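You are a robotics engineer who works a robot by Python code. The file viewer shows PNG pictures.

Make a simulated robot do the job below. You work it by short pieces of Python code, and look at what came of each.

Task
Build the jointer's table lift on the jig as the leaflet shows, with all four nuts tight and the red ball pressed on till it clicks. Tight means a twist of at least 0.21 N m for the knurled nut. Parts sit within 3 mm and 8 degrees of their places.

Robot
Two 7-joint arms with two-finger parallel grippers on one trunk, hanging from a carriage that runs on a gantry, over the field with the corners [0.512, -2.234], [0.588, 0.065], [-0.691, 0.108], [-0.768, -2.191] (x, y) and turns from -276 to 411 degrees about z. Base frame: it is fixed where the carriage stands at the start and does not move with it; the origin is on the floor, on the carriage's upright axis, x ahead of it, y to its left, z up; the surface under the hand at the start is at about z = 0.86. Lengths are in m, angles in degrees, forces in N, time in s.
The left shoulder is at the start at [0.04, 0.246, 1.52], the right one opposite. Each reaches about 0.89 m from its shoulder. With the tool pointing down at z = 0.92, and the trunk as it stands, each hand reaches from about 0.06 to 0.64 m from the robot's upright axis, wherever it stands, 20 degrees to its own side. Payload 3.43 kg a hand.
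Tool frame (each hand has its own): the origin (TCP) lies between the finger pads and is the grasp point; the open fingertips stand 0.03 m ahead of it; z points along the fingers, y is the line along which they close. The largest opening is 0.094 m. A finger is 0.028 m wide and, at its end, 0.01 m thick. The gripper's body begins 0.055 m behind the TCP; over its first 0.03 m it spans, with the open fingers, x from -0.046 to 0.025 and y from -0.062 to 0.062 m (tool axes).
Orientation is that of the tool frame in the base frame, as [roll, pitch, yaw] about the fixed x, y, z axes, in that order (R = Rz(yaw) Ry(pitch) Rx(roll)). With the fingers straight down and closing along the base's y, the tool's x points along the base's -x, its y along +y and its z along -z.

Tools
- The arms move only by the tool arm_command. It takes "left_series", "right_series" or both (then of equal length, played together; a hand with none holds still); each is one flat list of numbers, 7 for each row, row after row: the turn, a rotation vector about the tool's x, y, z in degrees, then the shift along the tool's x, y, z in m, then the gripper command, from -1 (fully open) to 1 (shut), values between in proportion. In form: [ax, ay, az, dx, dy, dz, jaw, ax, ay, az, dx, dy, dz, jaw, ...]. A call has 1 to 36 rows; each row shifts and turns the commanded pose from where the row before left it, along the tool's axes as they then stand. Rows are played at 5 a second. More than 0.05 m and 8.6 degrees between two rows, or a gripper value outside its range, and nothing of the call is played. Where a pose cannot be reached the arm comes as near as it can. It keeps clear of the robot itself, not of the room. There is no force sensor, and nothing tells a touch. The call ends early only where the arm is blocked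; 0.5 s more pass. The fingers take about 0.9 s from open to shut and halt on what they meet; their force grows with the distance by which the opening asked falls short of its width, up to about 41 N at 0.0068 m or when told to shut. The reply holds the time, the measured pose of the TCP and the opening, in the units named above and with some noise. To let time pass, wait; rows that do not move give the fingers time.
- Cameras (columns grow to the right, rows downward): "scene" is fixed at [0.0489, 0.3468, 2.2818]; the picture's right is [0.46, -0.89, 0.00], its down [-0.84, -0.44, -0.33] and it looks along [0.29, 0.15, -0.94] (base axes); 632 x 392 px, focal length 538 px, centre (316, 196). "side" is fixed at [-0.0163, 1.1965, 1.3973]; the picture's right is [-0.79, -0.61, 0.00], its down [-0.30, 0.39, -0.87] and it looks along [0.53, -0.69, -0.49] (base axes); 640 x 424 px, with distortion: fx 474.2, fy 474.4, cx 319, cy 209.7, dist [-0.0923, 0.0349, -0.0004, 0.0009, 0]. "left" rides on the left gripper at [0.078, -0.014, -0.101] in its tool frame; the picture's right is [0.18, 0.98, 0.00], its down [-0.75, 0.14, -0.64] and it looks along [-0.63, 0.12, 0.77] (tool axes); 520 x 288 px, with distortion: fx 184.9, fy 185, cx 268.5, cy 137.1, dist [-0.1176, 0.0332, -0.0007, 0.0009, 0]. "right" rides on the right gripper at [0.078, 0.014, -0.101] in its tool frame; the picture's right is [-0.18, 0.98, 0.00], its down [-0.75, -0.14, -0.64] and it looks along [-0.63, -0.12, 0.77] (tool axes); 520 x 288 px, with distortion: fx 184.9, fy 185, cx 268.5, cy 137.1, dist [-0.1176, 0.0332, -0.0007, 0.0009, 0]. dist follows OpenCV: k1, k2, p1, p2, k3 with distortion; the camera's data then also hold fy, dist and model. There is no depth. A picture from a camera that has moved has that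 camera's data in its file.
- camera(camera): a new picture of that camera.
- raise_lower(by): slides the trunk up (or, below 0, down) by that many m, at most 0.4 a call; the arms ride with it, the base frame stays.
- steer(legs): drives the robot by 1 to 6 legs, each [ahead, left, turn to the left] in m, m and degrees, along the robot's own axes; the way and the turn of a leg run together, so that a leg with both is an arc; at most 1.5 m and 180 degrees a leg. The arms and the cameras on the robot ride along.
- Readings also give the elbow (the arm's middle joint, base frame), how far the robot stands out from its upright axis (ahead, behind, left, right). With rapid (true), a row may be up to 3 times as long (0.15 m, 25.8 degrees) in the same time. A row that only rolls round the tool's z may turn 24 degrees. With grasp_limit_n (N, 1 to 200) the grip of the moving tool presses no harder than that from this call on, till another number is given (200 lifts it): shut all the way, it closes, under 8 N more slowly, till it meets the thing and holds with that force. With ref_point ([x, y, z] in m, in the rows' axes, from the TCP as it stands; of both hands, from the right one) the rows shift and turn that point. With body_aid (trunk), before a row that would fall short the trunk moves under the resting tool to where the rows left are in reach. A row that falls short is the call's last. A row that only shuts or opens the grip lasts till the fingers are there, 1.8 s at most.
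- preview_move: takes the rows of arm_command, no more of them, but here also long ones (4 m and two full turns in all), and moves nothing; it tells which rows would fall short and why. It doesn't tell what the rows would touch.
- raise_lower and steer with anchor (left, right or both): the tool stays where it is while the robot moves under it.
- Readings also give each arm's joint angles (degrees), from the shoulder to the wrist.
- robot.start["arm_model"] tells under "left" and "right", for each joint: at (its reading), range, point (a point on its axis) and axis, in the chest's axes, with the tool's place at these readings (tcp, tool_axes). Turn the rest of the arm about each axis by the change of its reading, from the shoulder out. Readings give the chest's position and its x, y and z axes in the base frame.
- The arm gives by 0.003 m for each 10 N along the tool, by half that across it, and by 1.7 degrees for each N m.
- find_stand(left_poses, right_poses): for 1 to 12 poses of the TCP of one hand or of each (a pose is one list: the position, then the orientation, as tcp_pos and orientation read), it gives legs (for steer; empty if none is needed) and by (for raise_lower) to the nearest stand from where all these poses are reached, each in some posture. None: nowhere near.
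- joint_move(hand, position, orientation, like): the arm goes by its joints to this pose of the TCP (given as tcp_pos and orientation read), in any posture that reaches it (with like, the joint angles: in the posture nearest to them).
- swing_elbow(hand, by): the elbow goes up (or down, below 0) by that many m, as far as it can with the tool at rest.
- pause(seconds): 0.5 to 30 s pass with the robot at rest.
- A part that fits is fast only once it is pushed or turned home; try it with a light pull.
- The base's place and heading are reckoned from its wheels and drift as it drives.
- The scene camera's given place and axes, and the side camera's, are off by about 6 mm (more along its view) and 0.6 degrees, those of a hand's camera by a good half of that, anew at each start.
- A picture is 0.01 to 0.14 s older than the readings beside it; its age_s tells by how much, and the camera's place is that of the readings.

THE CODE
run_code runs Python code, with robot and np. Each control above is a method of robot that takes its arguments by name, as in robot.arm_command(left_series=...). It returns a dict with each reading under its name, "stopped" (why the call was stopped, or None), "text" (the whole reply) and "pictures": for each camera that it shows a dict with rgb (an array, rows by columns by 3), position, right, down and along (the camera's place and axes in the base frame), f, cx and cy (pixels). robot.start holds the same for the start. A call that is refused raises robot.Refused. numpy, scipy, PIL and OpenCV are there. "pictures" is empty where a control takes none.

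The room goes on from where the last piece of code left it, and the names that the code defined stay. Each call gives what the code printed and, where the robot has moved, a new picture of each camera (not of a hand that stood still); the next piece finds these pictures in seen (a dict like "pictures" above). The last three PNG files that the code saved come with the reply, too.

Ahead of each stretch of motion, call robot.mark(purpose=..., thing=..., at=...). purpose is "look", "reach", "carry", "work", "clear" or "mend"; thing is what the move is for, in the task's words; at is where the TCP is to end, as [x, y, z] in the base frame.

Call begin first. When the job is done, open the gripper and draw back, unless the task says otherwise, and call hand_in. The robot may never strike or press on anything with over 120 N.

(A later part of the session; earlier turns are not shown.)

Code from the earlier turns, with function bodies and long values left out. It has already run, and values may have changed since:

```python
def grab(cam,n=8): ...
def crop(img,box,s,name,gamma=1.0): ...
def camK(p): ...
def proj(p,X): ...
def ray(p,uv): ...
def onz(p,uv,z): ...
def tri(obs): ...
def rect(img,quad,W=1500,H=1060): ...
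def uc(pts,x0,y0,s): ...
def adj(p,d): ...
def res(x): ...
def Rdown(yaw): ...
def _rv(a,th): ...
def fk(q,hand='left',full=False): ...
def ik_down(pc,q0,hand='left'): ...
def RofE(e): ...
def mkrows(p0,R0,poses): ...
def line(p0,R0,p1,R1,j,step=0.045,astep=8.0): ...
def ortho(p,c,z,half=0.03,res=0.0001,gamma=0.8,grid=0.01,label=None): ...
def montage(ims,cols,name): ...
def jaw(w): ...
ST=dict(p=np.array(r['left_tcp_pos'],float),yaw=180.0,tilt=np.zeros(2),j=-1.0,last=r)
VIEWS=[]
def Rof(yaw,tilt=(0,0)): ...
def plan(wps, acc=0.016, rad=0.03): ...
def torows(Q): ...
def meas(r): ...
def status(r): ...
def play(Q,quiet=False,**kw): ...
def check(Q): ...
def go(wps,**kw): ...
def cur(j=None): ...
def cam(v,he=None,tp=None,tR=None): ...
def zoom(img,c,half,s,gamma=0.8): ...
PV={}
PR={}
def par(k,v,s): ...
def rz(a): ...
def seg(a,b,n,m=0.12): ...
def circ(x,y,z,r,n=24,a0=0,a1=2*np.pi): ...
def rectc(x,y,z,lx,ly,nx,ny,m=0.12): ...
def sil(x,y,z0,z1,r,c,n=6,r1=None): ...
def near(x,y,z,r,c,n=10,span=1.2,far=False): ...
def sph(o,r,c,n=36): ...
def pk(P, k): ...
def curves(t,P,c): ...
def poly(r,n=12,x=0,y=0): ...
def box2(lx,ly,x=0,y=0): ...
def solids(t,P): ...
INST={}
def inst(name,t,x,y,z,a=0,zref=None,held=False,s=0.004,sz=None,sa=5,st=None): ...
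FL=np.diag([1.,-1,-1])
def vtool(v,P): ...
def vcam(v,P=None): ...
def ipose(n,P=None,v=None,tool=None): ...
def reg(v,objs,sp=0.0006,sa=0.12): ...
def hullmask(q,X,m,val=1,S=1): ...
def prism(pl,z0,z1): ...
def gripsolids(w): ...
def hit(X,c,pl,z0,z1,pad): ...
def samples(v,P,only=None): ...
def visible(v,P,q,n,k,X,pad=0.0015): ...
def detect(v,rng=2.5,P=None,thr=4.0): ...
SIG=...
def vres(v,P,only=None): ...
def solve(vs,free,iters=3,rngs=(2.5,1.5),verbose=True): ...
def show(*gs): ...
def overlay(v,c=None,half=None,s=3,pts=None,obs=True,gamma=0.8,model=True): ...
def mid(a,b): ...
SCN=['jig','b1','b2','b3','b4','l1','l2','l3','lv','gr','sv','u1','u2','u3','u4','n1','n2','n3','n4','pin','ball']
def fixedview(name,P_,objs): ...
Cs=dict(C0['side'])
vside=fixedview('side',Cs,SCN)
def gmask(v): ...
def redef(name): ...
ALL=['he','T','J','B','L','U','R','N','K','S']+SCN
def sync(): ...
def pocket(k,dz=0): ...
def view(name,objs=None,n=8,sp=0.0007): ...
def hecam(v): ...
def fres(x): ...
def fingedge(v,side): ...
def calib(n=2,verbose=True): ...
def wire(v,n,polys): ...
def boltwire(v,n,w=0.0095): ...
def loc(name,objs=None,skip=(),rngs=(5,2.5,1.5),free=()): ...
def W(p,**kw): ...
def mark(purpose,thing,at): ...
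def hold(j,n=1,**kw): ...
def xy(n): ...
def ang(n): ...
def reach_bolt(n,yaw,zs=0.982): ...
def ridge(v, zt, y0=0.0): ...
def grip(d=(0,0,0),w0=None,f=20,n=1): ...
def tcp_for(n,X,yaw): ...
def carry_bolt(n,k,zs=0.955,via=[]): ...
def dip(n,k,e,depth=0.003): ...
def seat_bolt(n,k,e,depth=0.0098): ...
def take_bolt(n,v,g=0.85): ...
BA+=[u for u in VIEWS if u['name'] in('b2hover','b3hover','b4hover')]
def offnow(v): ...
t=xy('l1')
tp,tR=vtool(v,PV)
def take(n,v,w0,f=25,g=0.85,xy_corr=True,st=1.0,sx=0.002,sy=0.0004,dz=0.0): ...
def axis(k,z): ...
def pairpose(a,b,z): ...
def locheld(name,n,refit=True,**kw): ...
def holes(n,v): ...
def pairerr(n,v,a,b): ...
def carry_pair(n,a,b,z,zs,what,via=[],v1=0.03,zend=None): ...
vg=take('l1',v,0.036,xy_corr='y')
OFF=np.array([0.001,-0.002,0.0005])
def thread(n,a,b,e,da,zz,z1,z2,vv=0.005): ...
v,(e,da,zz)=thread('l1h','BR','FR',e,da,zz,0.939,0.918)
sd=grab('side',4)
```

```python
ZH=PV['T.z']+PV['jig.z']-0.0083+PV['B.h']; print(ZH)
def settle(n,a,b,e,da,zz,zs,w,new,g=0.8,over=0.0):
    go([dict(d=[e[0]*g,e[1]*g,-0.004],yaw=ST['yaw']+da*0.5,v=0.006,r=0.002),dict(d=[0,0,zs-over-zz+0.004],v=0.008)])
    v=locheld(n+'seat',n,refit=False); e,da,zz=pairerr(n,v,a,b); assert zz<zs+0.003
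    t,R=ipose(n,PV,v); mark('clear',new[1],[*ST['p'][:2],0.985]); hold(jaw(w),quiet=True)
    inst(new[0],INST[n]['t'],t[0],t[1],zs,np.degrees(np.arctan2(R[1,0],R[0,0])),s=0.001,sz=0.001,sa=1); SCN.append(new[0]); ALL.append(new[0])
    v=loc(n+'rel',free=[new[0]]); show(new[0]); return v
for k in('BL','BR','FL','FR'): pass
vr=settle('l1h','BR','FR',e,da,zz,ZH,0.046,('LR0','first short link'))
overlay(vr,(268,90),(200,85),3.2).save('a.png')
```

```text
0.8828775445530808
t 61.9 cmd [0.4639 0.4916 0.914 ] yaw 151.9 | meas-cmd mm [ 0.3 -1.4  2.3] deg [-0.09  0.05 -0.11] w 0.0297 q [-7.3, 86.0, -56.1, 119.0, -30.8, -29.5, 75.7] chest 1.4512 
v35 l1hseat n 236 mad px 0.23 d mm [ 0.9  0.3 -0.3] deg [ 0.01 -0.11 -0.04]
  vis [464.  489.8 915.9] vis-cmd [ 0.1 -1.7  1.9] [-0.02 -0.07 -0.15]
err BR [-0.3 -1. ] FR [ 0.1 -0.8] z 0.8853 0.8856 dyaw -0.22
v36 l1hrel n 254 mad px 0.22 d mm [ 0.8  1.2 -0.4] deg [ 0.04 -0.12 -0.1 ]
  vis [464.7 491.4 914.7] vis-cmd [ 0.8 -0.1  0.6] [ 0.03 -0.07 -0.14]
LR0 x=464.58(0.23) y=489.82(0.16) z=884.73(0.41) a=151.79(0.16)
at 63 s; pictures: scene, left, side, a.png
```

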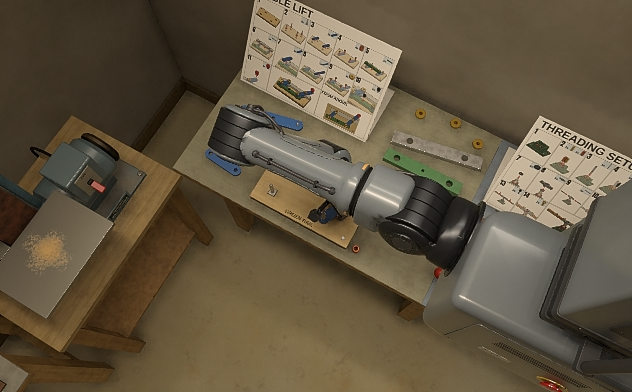

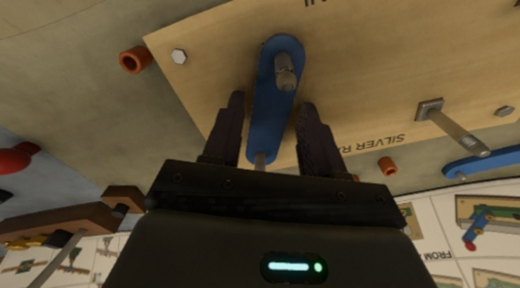

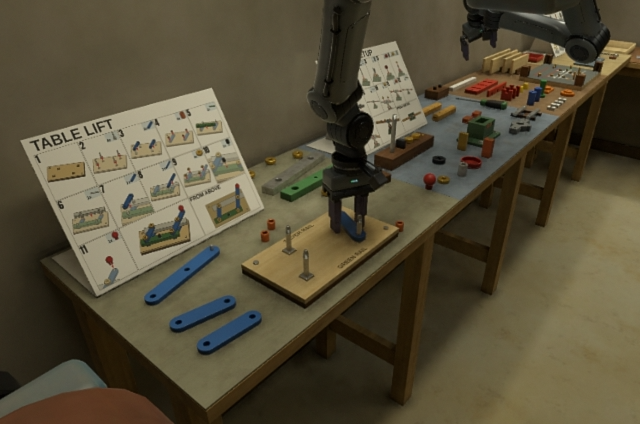

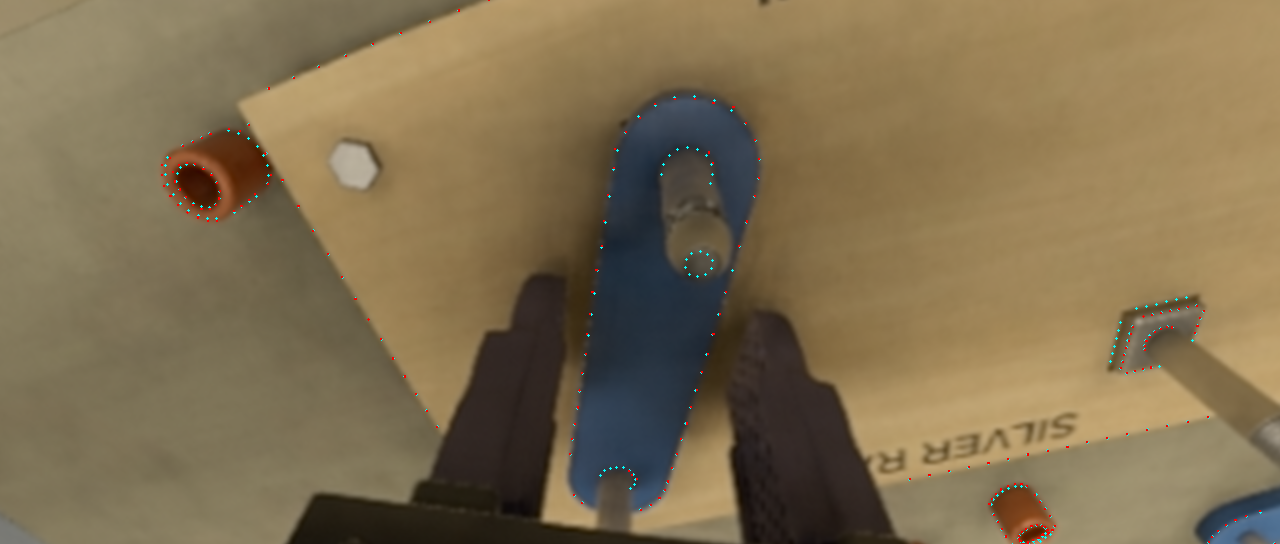

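```python
def reach(n,yaw,w,z,what,zs=0.987,via=[],dx=0.0,zmid=None,v1=0.035):
    t=xy(n)+dx*np.array([np.cos(np.radians(yaw)),np.sin(np.radians(yaw))]); mark('reach',what,[*t,z])
    go([dict(z=zs,v=v1,r=0.015)]+via+[W([*t,zmid or zs],yaw=yaw,w=w,r=0.035),W([*t,z+0.015],v=0.03,r=0.003),W([*t,z],v=0.008)])
    v=loc(n+'pre'); solve([v],[v['id'],n],iters=2,rngs=(2,1.5),verbose=False); show(n); tp,tR=vtool(v,PV); b=tR.T@(ipose(n)[0]-tp); print('in tool',b*1000); return v,b
OFF=np.array([0.0012,0.0005,0.0008])
v,b=reach('l2',ang('l2'),0.046,PV['T.z']+0.033,'second short link',via=[W([0.45,0.66,0.987],yaw=110,r=0.05)],zmid=0.95); BA.append(v)
vg=take('l2',v,0.036,xy_corr='y',dz=min(0,0.0315-b[2]))
assert 0.026<vg['w']<0.031
OFF=np.array([0.0005,-0.001,0.001])
v,(e,da,zz)=carry_pair('l2h','BL','FL',0.943,0.990,'second short link onto the left bolts',zend=0.883)
montage([overlay(vg,(268,90),(120,85),3.2),overlay(v,(268,90),(120,85),3.2)],2,'a.png')
```

```text
t 67.0 cmd [0.4465 0.841  0.8917] yaw 82.6 | meas-cmd mm [ 2.7 -3.5 -0.4] deg [-0.2   0.03 -0.1 ] w 0.0455 q [-9.0, 78.4, -46.5, 51.3, -36.2, 20.7, -31.4] chest 1.4492 
v37 l2pre n 200 mad px 0.28 d mm [ 1.2  1.4 -0.2] deg [-0.06 -0.08 -0.04]
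  vis [449.1 838.5 891.7] vis-cmd [ 2.6 -2.5 -0.1] [-0.16 -0.1  -0.06]
l2 x=447.58(0.18) y=840.95(0.21) a=82.47(0.13)
in tool [ 2.5249 -1.7852 32.3553]
t 68.2 cmd [0.445  0.8412 0.8909] yaw 82.6 | meas-cmd mm [ 1.8 -2.2  0.1] deg [-0.2   0.03 -0.1 ] w 0.0294 q [-8.8, 78.2, -46.7, 50.6, -36.2, 21.0, -31.7] chest 1.4492 
v38 l2grip n 125 mad px 0.23 d mm [ 1.1  0.4 -0.4] deg [-0.02  0.04  0.04]
before [  1.58    -0.039  -31.5823] w 0.0294
l2h x=1.64(0.20) y=-0.18(0.17) z=-31.34(0.37) a=0.02(0.18) u=0.26(0.88) v=-0.10(0.37)
t 71.8 cmd [0.4703 0.6494 0.9733] yaw 151.4 | meas-cmd mm [ 0.7 -0.5  1.2] deg [ 0.26 -0.14 -0.31] w 0.0294 q [-5.7, 104.3, -61.6, 108.7, -21.8, -3.3, 69.7] chest 1.4492 
v39 l2hover n 494 mad px 0.20 d mm [ 0.7  0.1 -1.2] deg [-0.04 -0.02  0.04]
  vis [470.7 648.3 972.9] vis-cmd [ 0.4 -1.1 -0.4] [ 0.18 -0.1  -0.29]
l2h x=1.71(0.20) y=-0.06(0.16) z=-31.23(0.37) a=-0.14(0.18) u=0.10(0.88) v=-0.08(0.40)
err BL [0.1 0.5] FL [ 0.1 -0.3] z 0.9416 0.9417 dyaw 0.46
at 72 s; pictures: scene, left, side, a.png
```

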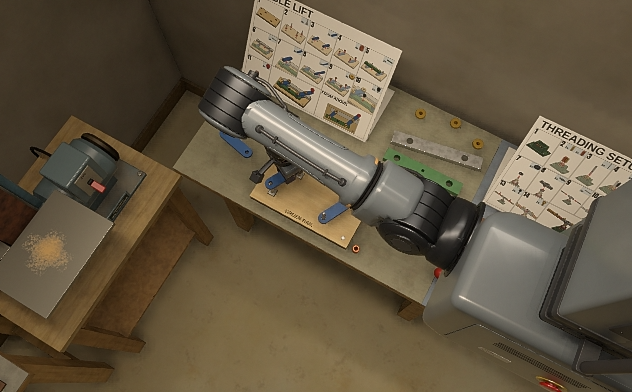

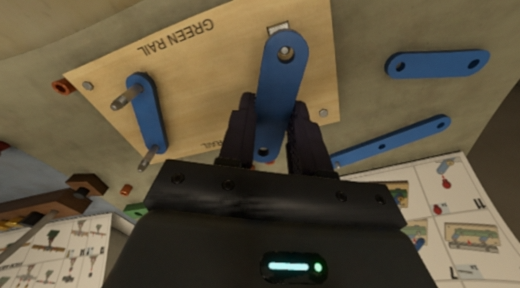

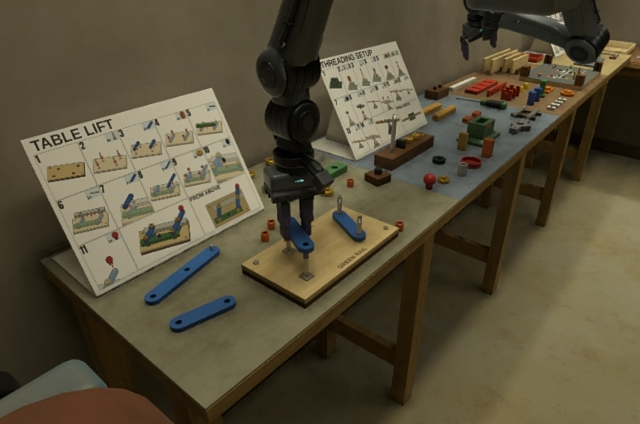

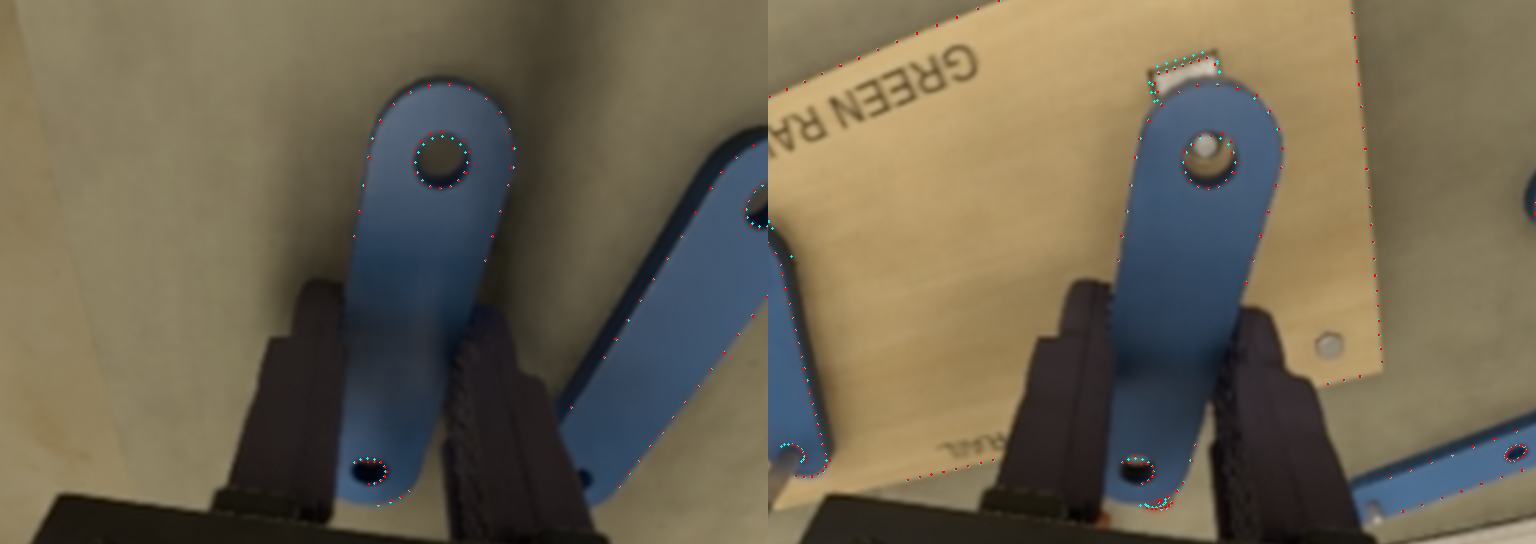

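```python
BA.append(v); ALL.append('l2h')
v,(e,da,zz)=thread('l2h','BL','FL',e,da,zz,0.939,0.916)
assert zz<0.919 and abs(PV['l2h.v'])<np.radians(2)
vr=settle('l2h','BL','FL',e,da,zz,0.8838,0.046,('LL0','second short link'))
BA+=[vr]+[u for u in VIEWS if u['name']=='l1hrel']
sd=grab('side',6); montage([overlay(vr,(268,90),(130,85),3.2),zoom(sd['rgb'],(325,240),(55,40),7)],2,'a.png')
```

```text
t 73.3 cmd [0.4704 0.6495 0.9477] yaw 151.9 | meas-cmd mm [ 1.2 -0.6 -1. ] deg [ 0.13 -0.18 -0.26] w 0.0294 q [-6.2, 99.6, -61.1, 104.9, -22.3, -4.4, 68.4] chest 1.4491 
v40 l2hon n 421 mad px 0.22 d mm [-0.3  0.5  1. ] deg [-0.04  0.   -0.06]
  vis [470.1 648.5 947.5] vis-cmd [-0.3 -1.1 -0.2] [ 0.14 -0.11 -0.29]
l2h x=1.68(0.23) y=-0.09(0.20) z=-31.33(0.41) a=0.08(0.31) u=-0.10(0.91) v=-0.60(0.55)
err BL [ 0.4 -0.1] FL [0.9 0. ] z 0.9157 0.9166 dyaw -0.22
t 74.6 cmd [0.4709 0.6495 0.9153] yaw 151.8 | meas-cmd mm [-1.  -1.1  2. ] deg [-0.    0.   -0.15] w 0.0294 q [-6.4, 94.3, -60.3, 100.2, -23.3, -5.1, 66.1] chest 1.4494 
v41 l2hseat n 335 mad px 0.22 d mm [ 0.1  0.8 -1.4] deg [ 0.09 -0.09 -0.02]
  vis [470.1 648.8 916.6] vis-cmd [-0.8 -0.7  1.3] [ 0.12 -0.06 -0.2 ]
err BL [ 0.4 -0.4] FL [ 0.9 -0.3] z 0.8848 0.8858 dyaw -0.20
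v42 l2hrel n 349 mad px 0.23 d mm [ 0.7 -0.2 -0.8] deg [ 0.01 -0.06 -0.06]
  vis [471.1 649.7 913.3] vis-cmd [ 0.2  0.2 -2.1] [ 0.02 -0.02 -0.21]
LL0 x=468.41(0.21) y=650.22(0.13) z=884.89(0.35) a=151.63(0.16)
at 75 s; pictures: scene, left, side, a.png
```

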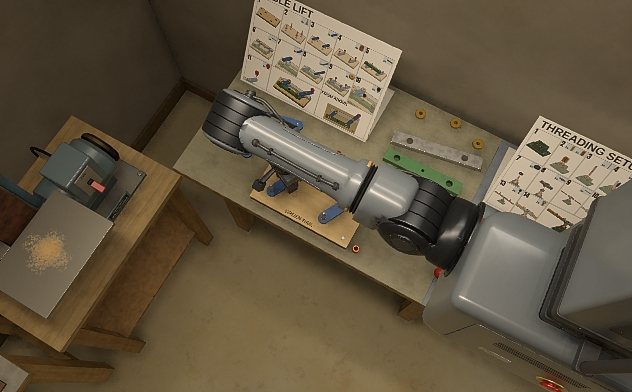

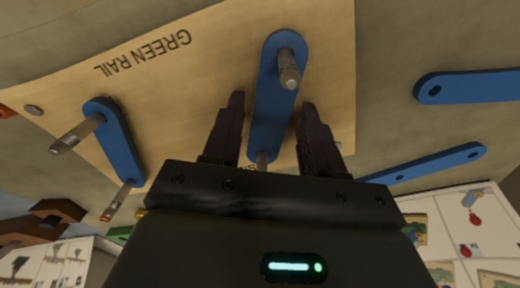

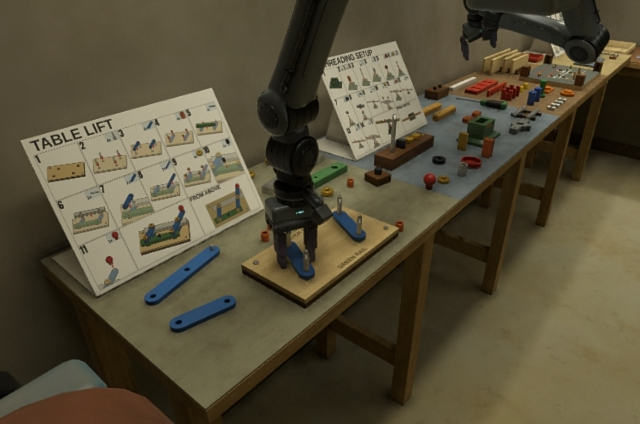

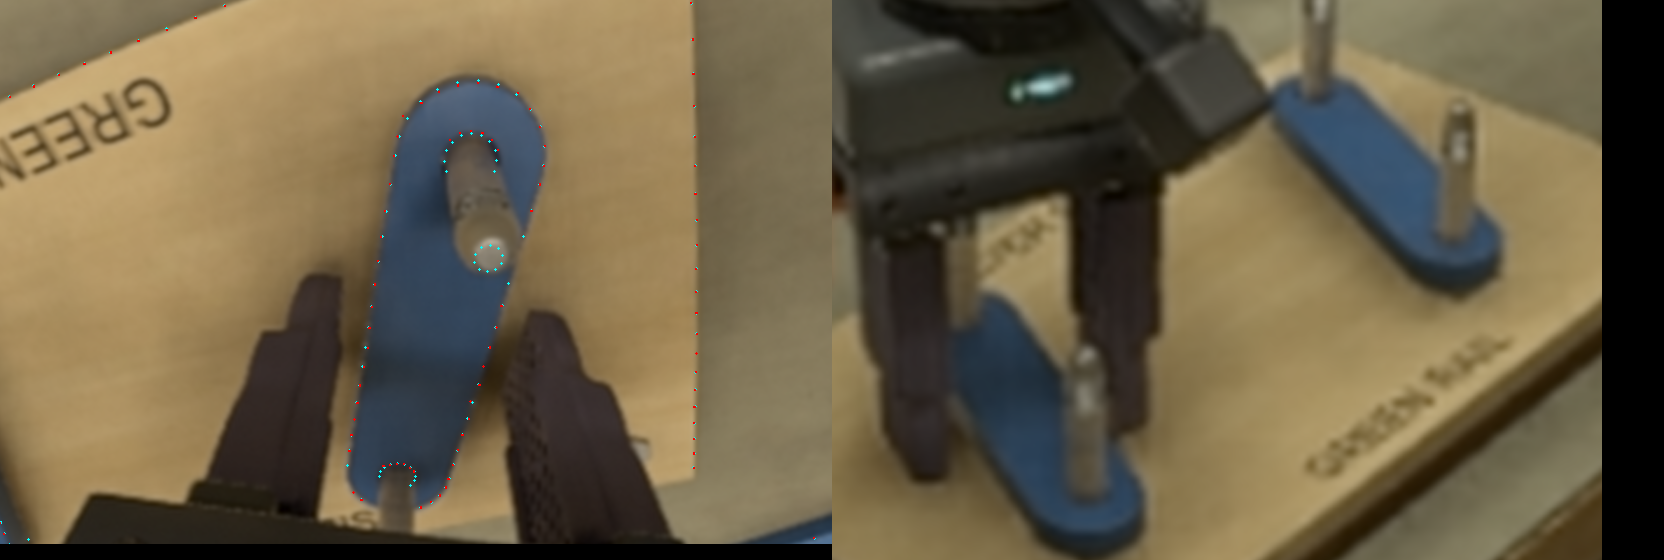

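```python
calib(1,verbose=False); show('he','T','jig','B','BL','BR','FL','FR','LL0','LR0','u1','u2','u3','u4')
def carry_one(n,k,z,zs,yaw,what,via=[],zend=None,v1=0.035):
    t=tcp_for(n,axis(k,z),yaw); mark('carry',what,t if zend is None else t+[0,0,zend-z])
    go([dict(z=zs,v=v1,r=0.02)]+via+[W([*t[:2],zs],yaw=yaw,v=0.04,r=0.012),W(t,v=0.008)])
    v=locheld(n+'over',n,refit=False); return v,oneerr(n,v,k)
def oneerr(n,v,k):
    A=ipose(n,PV,v)[0]; e=axis(k,A[2])-A; print('err',k,(e*1000).round(1)[:2],'z',A[2].round(4)); return e,A[2]
OFF=np.array([0.0008,-0.0012,0.0003])
v,b=reach('u1',152,0.034,PV['T.z']+0.034,'first bush'); BA.append(v); vp=v
vg=take('u1',v,0.025,f=15,st=1e-5)
montage([overlay(u,(272,105),(36,30),10) for u in (vp,vg)],2,'a.png')
```

```text
finger [ 0.0118  0.0004  0.0149 -0.0011 -0.0023]
he x=1.06(0.31) y=-3.25(0.13) z=1.03(0.52) u=0.03(0.03) v=0.06(0.04) a=-0.07(0.06) f=2.07(0.84)
T z=858.05(0.51)
jig x=466.32(0.21) y=568.86(0.18) z=20.12(0.07) a=-1.69(0.06)
B h=11.46(0.12) w=19.41(0.07) r=4.45(0.07) tr=2.00(0.50)
BL x=508.26(0.24) y=628.20(0.23) z=-8.26(0.17) a=-1.97(0.87)
BR x=503.13(0.29) y=468.13(0.22) z=-8.13(0.17) a=-2.09(0.99)
FL x=430.11(0.24) y=670.86(0.25) z=-8.48(0.19) a=-1.16(0.97)
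FR x=424.60(0.31) y=510.01(0.30) z=-8.37(0.29) a=-1.30(1.45)
LL0 x=467.28(0.26) y=650.03(0.23) z=884.23(0.56) a=151.83(0.15)
LR0 x=464.39(0.27) y=489.62(0.23) z=883.67(0.51) a=151.84(0.12)
u1 x=595.99(0.24) y=604.57(0.23)
u2 x=618.30(0.25) y=562.05(0.25)
u3 x=600.10(0.41) y=287.15(0.31)
u4 x=393.67(0.32) y=397.96(0.25)
t 78.4 cmd [0.5952 0.6058 0.8918] yaw 152.0 | meas-cmd mm [ 2.8 -2.4 -1.9] deg [-0.   0.   0.1] w 0.0343 q [4.2, 73.5, -42.5, 87.4, -51.1, -14.8, 61.1] chest 1.4492 
v43 u1pre n 283 mad px 0.18 d mm [-0.2  1.1  0.3] deg [ 0.01 -0.06 -0.06]
  vis [597.2 604.3 891.2] vis-cmd [ 2.  -1.5 -0.6] [ 0.03 -0.12  0.06]
u1 x=596.08(0.19) y=604.67(0.26)
in tool [ 1.1796 -0.2782 33.1062]
t 80.6 cmd [0.5942 0.606  0.8918] yaw 152.0 | meas-cmd mm [ 1.3 -1.4 -1.5] deg [-0.   0.   0.1] w 0.0164 q [3.8, 73.9, -42.5, 87.5, -50.8, -14.6, 61.1] chest 1.4492 
v44 u1grip n 269 mad px 0.19 d mm [-0.2  0.4  0.2] deg [ 0.05 -0.07 -0.01]
before [ -1.0735   0.4509 -32.7745] w 0.0164
u1h x=-0.62(0.38) y=-0.19(0.26) z=-32.62(0.48)
at 81 s; pictures: scene, left, side, a.png
```

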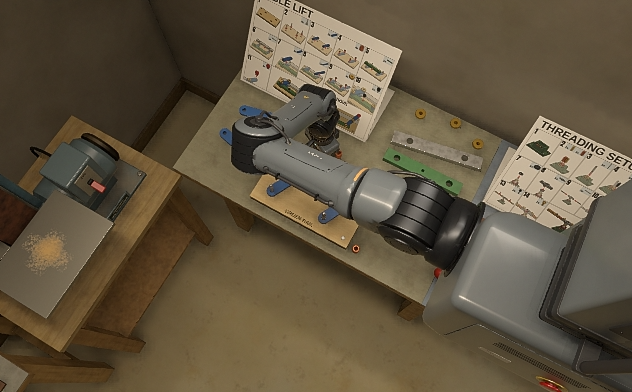

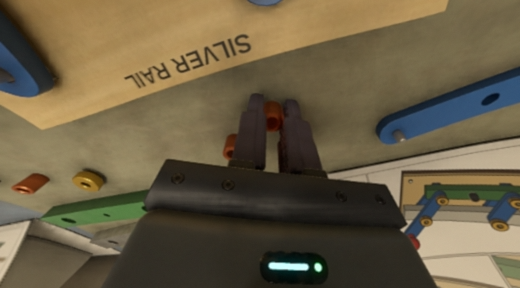

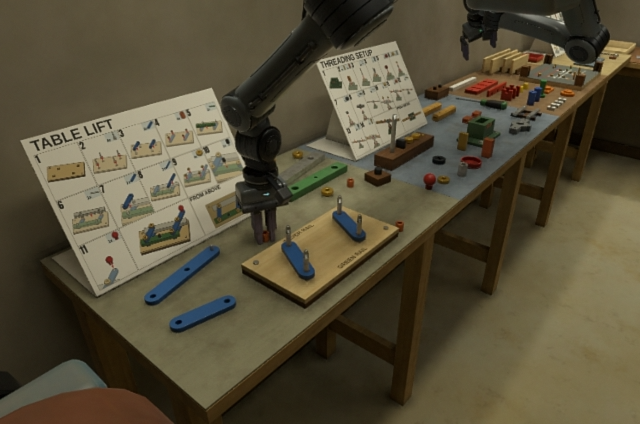

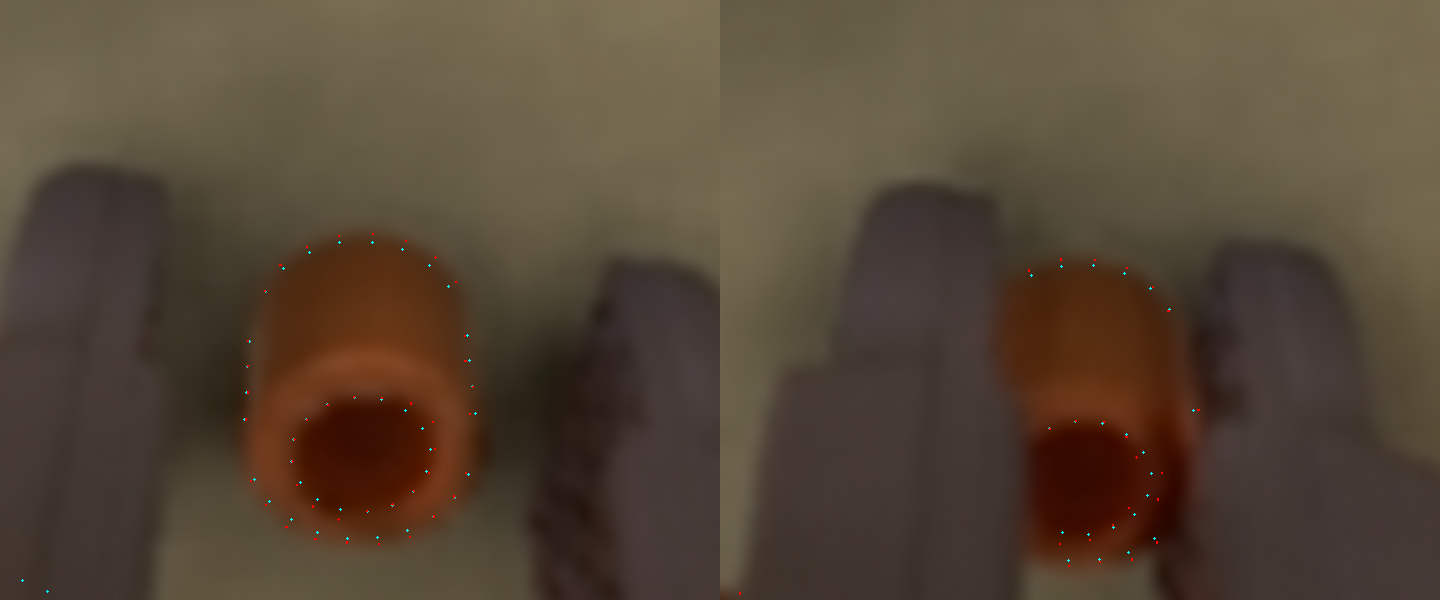

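```python
PR['l2h.z']=(PV['l2h.z'],0.01); PR['he.z']=(-0.0005,0.0001); PR['LL0.z']=(0.884,0.005);PR['LR0.z']=(0.884,0.005)
vs3=fixedview('side_3',dict(Cs,rgb=grab('side',8)['rgb']),['jig','LL0','LR0','FL','FR','BR','BL','l3','lv','u4','ball','gr']); BA.append(vs3)
solve([vs3],['LL0','LR0'],iters=3,rngs=(2,1),verbose=False); show('LL0','LR0','T','jig')
calib(2,verbose=False); show('he','T','jig','B','L','BL','BR','FL','FR','LL0','LR0','l2h')
solve([vg],[vg['id']],iters=2,rngs=(3,1.5)); tp,tR=vtool(vg,PV); par('u1h.z',PV['T.z']-tp[2],0.0005); solve([vg],['u1h'],iters=2,rngs=(3,1.5)); show('u1h')
overlay(vs3,(325,240),(55,42),13).save('a.png')
```

```text
LL0 x=468.31(0.66) y=649.42(0.74) z=883.62(0.73) a=151.76(0.31)
LR0 x=464.30(0.60) y=490.02(0.83) z=884.02(0.65) a=151.81(0.36)
T z=858.05(0.51)
jig x=466.32(0.21) y=568.86(0.18) z=20.12(0.07) a=-1.69(0.06)
finger [ 0.012   0.0002  0.0149 -0.0015 -0.0018]
he x=1.08(0.30) y=-3.40(0.13) z=-0.50(0.10) u=0.03(0.03) v=0.06(0.04) a=-0.07(0.06) f=2.19(0.81)
T z=859.52(0.24)
jig x=466.27(0.21) y=568.66(0.18) z=20.13(0.06) a=-1.70(0.06)
B h=11.45(0.12) w=19.34(0.07) r=4.45(0.07) tr=2.00(0.50)
L s=89.42(0.04) e=119.84(0.17) w=29.68(0.04) t=8.09(0.07) r=5.28(0.02)
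BL x=508.31(0.23) y=628.25(0.21) z=-8.37(0.17) a=-1.93(0.84)
BR x=503.06(0.29) y=468.24(0.22) z=-8.11(0.17) a=-1.46(0.91)
FL x=430.06(0.24) y=670.80(0.24) z=-8.53(0.19) a=-1.48(0.94)
FR x=424.54(0.31) y=510.45(0.28) z=-8.37(0.29) a=-0.89(1.45)
LL0 x=467.86(0.26) y=649.63(0.23) z=885.35(0.33) a=151.73(0.15)
LR0 x=464.33(0.26) y=489.50(0.23) z=885.26(0.28) a=151.84(0.12)
l2h x=2.14(0.37) y=0.19(0.21) z=-30.92(0.60) a=-0.14(0.18) u=0.28(0.90) v=-0.12(0.47)
v44 u1grip n 288 mad px 0.21 d mm [-0.2  0.3  0.2] deg [ 0.05 -0.06 -0.01]
v44 u1grip n 290 mad px 0.20 d mm [-0.2  0.3  0.2] deg [ 0.05 -0.06 -0.01]
u1h x=-0.58(0.38) y=-0.21(0.28) z=-31.14(0.48)
at 81 s; pictures: a.png
```

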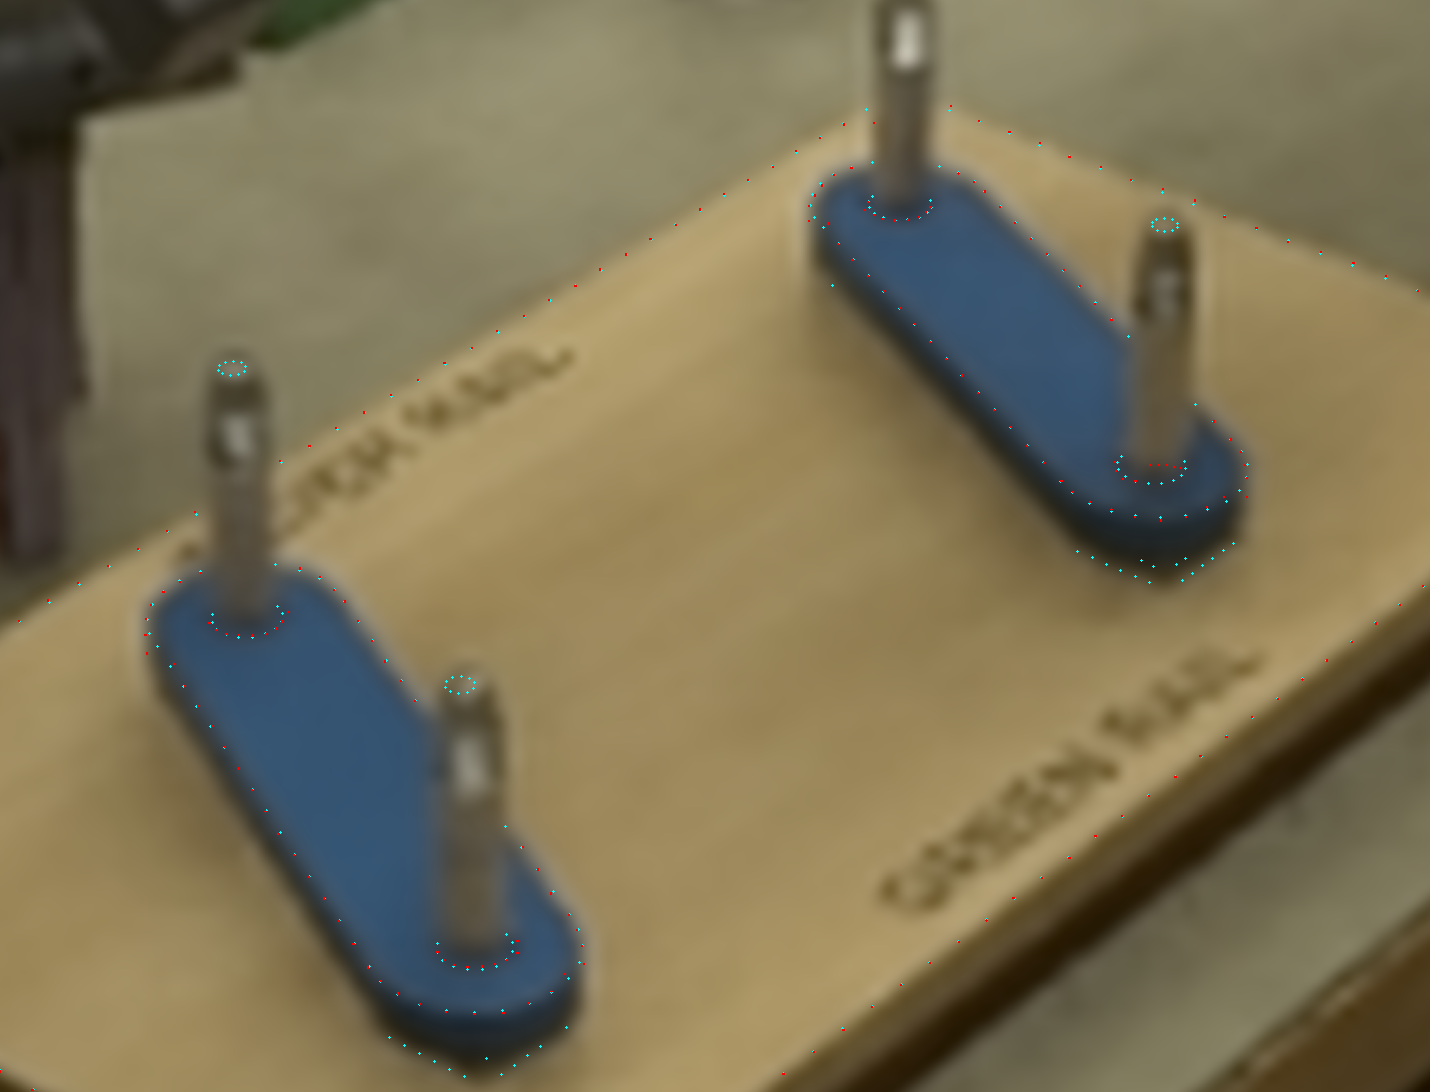

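```python
_curves0=curves
def curves(t,P,c):
    o=_curves0(t,P,c)
    if t in('link','lever','green','silver','jig'):
        X,Tn=o['out']; X=X.copy(); X[:,2]=-P['jig.z'] if t=='jig' else 0; o['low']=(X,Tn)
    if t=='bush': o['bot']=near(0,0,0.001,P['U.r'],c,8,1.2)
    return o
_visible0=visible
def visible(v,P,q,n,k,X,pad=0.0015):
    ok=_visible0(v,P,q,n,k,X,pad); t=INST[n]['t']
    if k in('low','out'):
        tt,R=ipose(n,P,v); Tn=_curves0(t,P,np.zeros(3))['out'][1]@R.T; nr=np.cross(Tn,R[:,2]); face=((q['position']-X)*nr).sum(1)>0
        th={'jig':P['jig.z'],'link':P['L.t'],'lever':P['L.t']}.get(t,P['R.t'])*(1 if k=='low' else -1)
        uv=proj(q,X); tg=proj(q,X+Tn*1e-4)-uv; tg/=np.linalg.norm(tg,axis=1,keepdims=True)+1e-12; d=proj(q,X+R[:,2]*th)-uv; wpx=np.abs(d[:,0]*tg[:,1]-d[:,1]*tg[:,0])
        ok&=(face&(wpx>3.0)) if k=='low' else (~face|(wpx>2.2)|(wpx<0.4))
    return ok
for t in('link','lever','green','silver','jig'): SIG[t,'low']=0.5
PV['T.z']-=0.0015
for k in('jig.z','L.t','R.t','U.h','N.h','B.h'): PV[k]+=0.0015; PR[k]=(PV[k],0.002)
for k in('BL','BR','FL','FR'): PV[k+'.z']-=0.0015; PR[k+'.z']=(PV[k+'.z'],0.002)
PV['B.l']+=0.0015;PR['B.l']=(PV['B.l'],1e-6)
for k in('LL0','LR0','l2h'): PV[k+'.z']-=0.0015
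calib(2,verbose=False); show('he','T','jig','B','L','U','R','N','BL','BR','FL','FR','LL0','LR0','l2h')
montage([overlay(vside,(250,310),(50,42),7),overlay(vside,(300,200),(50,42),7)],2,'a.png')
```

```text
finger [ 0.0119  0.0001  0.0149 -0.0006 -0.0019]
he x=0.80(0.31) y=-3.38(0.13) z=-0.50(0.10) u=0.04(0.03) v=0.12(0.04) a=-0.07(0.06) f=0.41(0.80)
T z=858.74(0.25)
jig x=466.25(0.22) y=568.63(0.18) z=21.00(0.07) a=-1.70(0.06)
B h=12.37(0.15) w=19.32(0.07) r=4.45(0.07) tr=2.00(0.50)
L s=89.42(0.04) e=119.78(0.17) w=29.72(0.05) t=9.00(0.06) r=5.27(0.02)
U h=18.78(0.10) r=8.90(0.04) ri=5.24(0.04)
R t=19.09(0.08) lg=229.81(0.31) ls=260.07(0.55) w=36.30(0.11) r=8.96(0.05) rc=4.21(0.09)
N h=13.47(0.15) r=15.00(0.07) ri=5.13(0.10)
BL x=508.28(0.24) y=628.25(0.22) z=-9.32(0.22) a=-1.99(0.85)
BR x=502.96(0.30) y=468.12(0.22) z=-8.95(0.22) a=-1.46(0.90)
FL x=430.08(0.24) y=670.89(0.24) z=-9.57(0.26) a=-1.51(0.94)
FR x=425.09(0.45) y=510.78(0.27) z=-10.86(0.92) a=-1.42(1.37)
LL0 x=467.30(0.26) y=649.89(0.22) z=884.88(0.33) a=151.82(0.15)
LR0 x=464.34(0.27) y=489.40(0.23) z=884.38(0.28) a=151.88(0.12)
l2h x=2.06(0.39) y=0.22(0.22) z=-31.81(0.63) a=-0.11(0.19) u=0.16(0.89) v=-0.15(0.49)
at 81 s; pictures: a.png
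```

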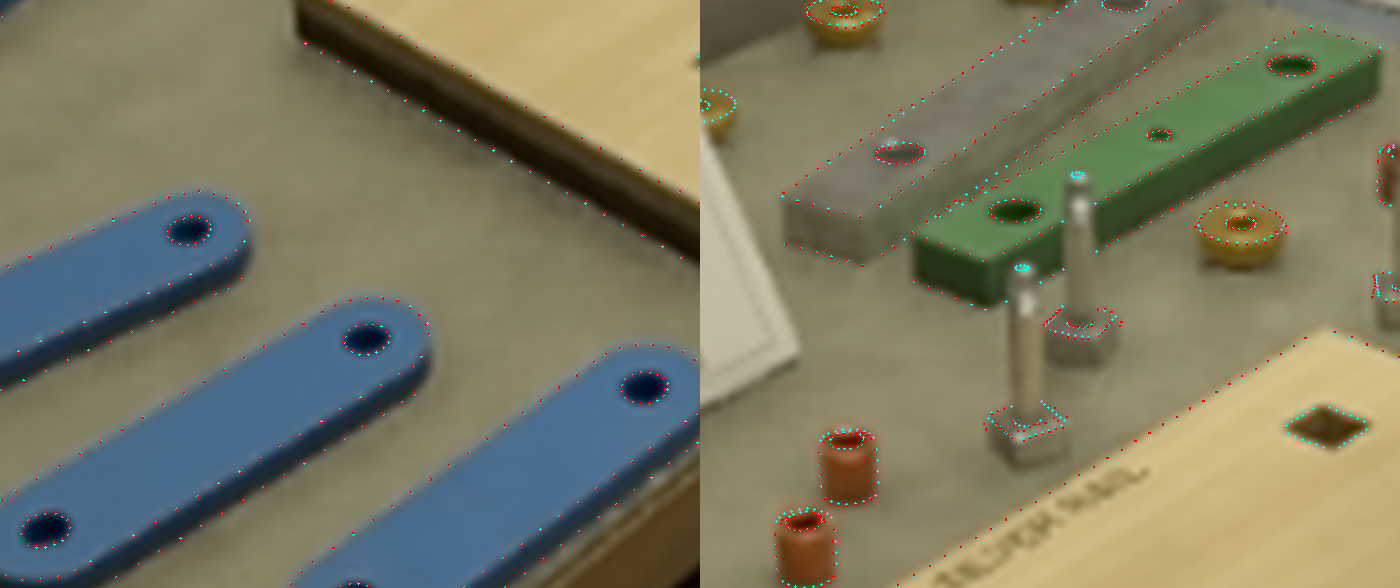

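```python
solve([vg],[vg['id']],iters=2,rngs=(3,1.5)); tp,tR=vtool(vg,PV); par('u1h.z',PV['T.z']-tp[2],0.0005); solve([vg],['u1h'],iters=2,rngs=(3,1.5)); show('u1h')
print(axis('FL',0),pocket('FL'),holes('LL0',None),axis('BL',0),pocket('BL'))
OFF=np.array([0.0003,-0.001,0.0])
v,(e,zz)=carry_one('u1h','FL',0.941,0.988,152,'first bush onto the front left bolt',zend=0.894)
sd=grab('side',4); montage([overlay(v,(272,90),(60,50),6),zoom(sd['rgb'],(305,245),(36,30),10)],2,'a.png')
```

```text
v44 u1grip n 343 mad px 0.16 d mm [-0.3  0.4  0.3] deg [ 0.03 -0.04  0.  ]
v44 u1grip n 343 mad px 0.18 d mm [-0.3  0.4  0.3] deg [ 0.03 -0.04  0.  ]
u1h x=-0.84(0.38) y=-0.23(0.28) z=-32.00(0.48)
[0.4301 0.6709 0.    ] [0.4293 0.6698 0.8797] (array([0.5067, 0.6288, 0.8849]), array([0.4279, 0.671 , 0.8849])) [0.5083 0.6283 0.    ] [0.508  0.6274 0.8797]
t 83.4 cmd [0.4289 0.6721 0.973 ] yaw 152.0 | meas-cmd mm [ 0.9 -1.7  0.1] deg [-0.01 -0.22 -0.1 ] w 0.0164 q [-7.9, 106.8, -68.7, 107.6, -12.4, -0.6, 68.3] chest 1.4492 
v45 u1hover n 503 mad px 0.21 d mm [-0.4 -0.3 -0.1] deg [-0.06  0.02  0.06]
  vis [429.1 669.5 973.2] vis-cmd [ 0.2 -2.6  0.2] [-0.02 -0.11  0.02]
err FL [0.1 1.6] z 0.9412
at 83 s; pictures: scene, left, side, a.png
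```

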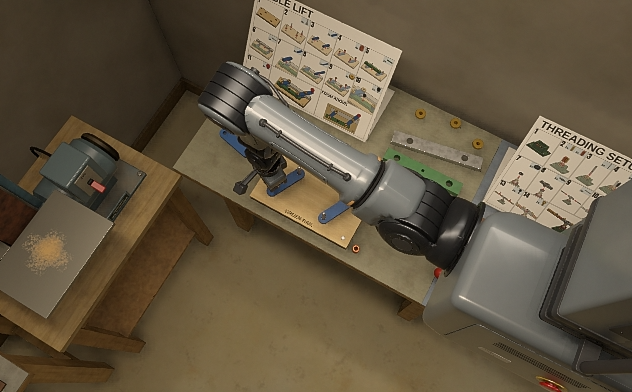

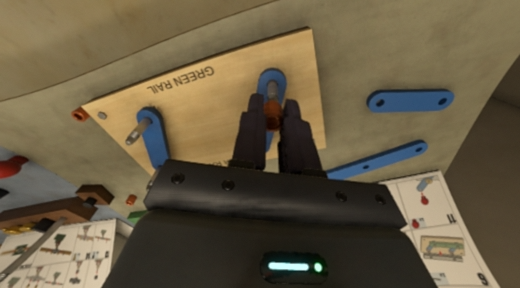

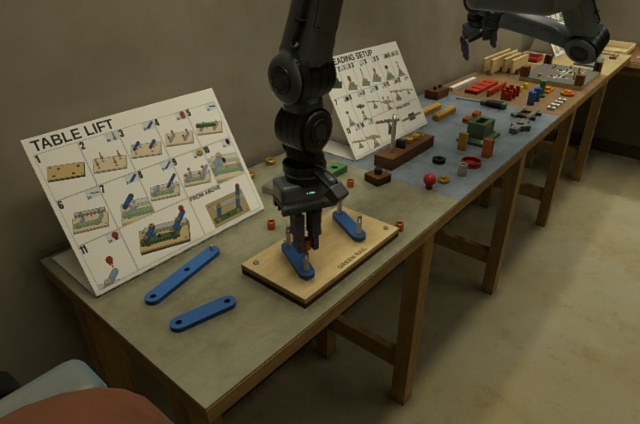

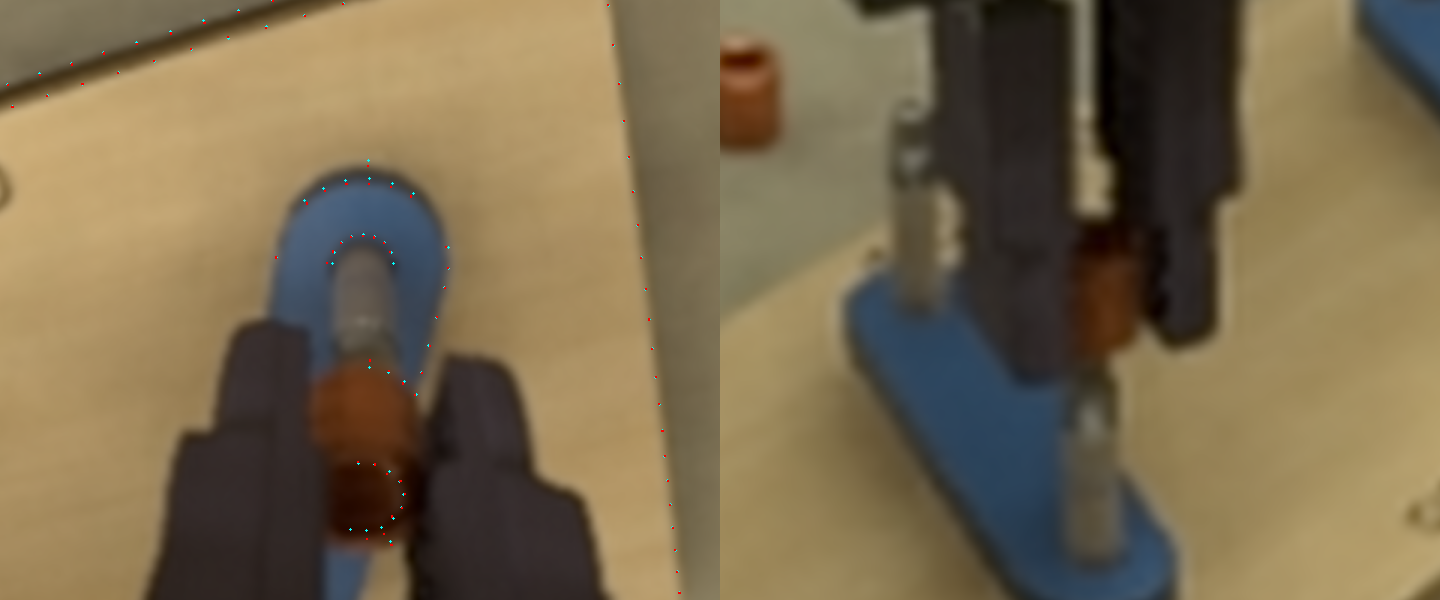

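```python
AX={}
def setaxes():
    for ln,(a,b) in (('LL0',('BL','FL')),('LR0',('BR','FR'))):
        for k,h in zip((a,b),holes(ln,None)): AX[k]=(xy(k)+pocket(k)[:2]+h[:2])/3
setaxes(); print(AX)
def axis(k,z): return np.r_[AX[k],z]
def put_bush(n,k,v,new,what):
    e,zz=oneerr(n,v,k)
    go([dict(d=[e[0],e[1],0.938-zz],v=0.003,r=0.001),dict(d=[0,0,-0.018],v=0.006)])
    v=locheld(n+'on',n,refit=False); e,zz=oneerr(n,v,k); z0=PV[n+'.z']; solve([v],[n],iters=2,rngs=(3,1.5),verbose=False); show(n); ims=[overlay(v,(272,100),(45,40),6)]
    if not(zz<0.9225 and abs(PV[n+'.z']-z0)<0.002): montage(ims,1,'a.png'); raise RuntimeError('not on')
    go([dict(d=[e[0]*0.7,e[1]*0.7,-0.004],v=0.006,r=0.002),dict(d=[0,0,0.8943-zz+0.004],v=0.009)])
    v=locheld(n+'seat',n,refit=False); e,zz=oneerr(n,v,k); assert zz<0.8975
    mark('clear',what,[*ST['p'][:2],0.987]); hold(jaw(0.034),quiet=True)
    inst(new,'bush',*AX[k],0.8937,s=0.001,sz=0.0015); SCN.append(new); ALL.append(new)
    v=loc(n+'rel',free=[new]); show(new); ims.append(overlay(v,(272,100),(45,40),6)); return v,ims
vr,ims=put_bush('u1h','FL',v,'UFL','first bush'); BA.append(vr)
montage(ims,2,'a.png')
```

```text
{'BL': array([0.5077, 0.6281]), 'FL': array([0.4291, 0.6705]), 'BR': array([0.5033, 0.468 ]), 'FR': array([0.4248, 0.5104])}
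err FL [-0.9  1.2] z 0.9412
t 84.7 cmd [0.428  0.6733 0.9518] yaw 152.0 | meas-cmd mm [ 1.3 -1.2 -0.2] deg [-0.09 -0.18  0.2 ] w 0.0164 q [-8.2, 103.1, -68.3, 104.3, -12.8, -1.0, 67.3] chest 1.4492 
v46 u1hon n 438 mad px 0.17 d mm [-0.8  0.2  0.9] deg [ 0.06 -0.01 -0.04]
  vis [428.  671.7 952.9] vis-cmd [-0.  -1.6  1.1] [-0.02 -0.12  0.07]
err FL [ 0.2 -0.9] z 0.9209
u1h x=-0.86(0.54) y=-0.00(0.40) z=-32.15(0.49)
t 86.4 cmd [0.4281 0.6727 0.9252] yaw 152.0 | meas-cmd mm [-1.1 -2.6  0.3] deg [ 0.09 -0.05 -0.  ] w 0.0162 q [-8.4, 98.5, -67.5, 100.6, -13.8, -1.8, 65.8] chest 1.4492 
v47 u1hseat n 412 mad px 0.18 d mm [-0.3  0.2  0.1] deg [-0.05 -0.01  0.02]
  vis [427.4 670.9 926. ] vis-cmd [-0.7 -1.8  0.8] [0.06 0.   0.02]
err FL [0.9 0.1] z 0.8938
v48 u1hrel n 438 mad px 0.18 d mm [-0.   0.  -0.7] deg [-0.06  0.   -0.01]
  vis [427.2 670.6 924.6] vis-cmd [-1.  -2.1 -0.6] [-0.02  0.04  0.02]
UFL x=428.74(0.64) y=670.28(0.33) z=893.39(1.06)
at 87 s; pictures: scene, left, side, a.png
```

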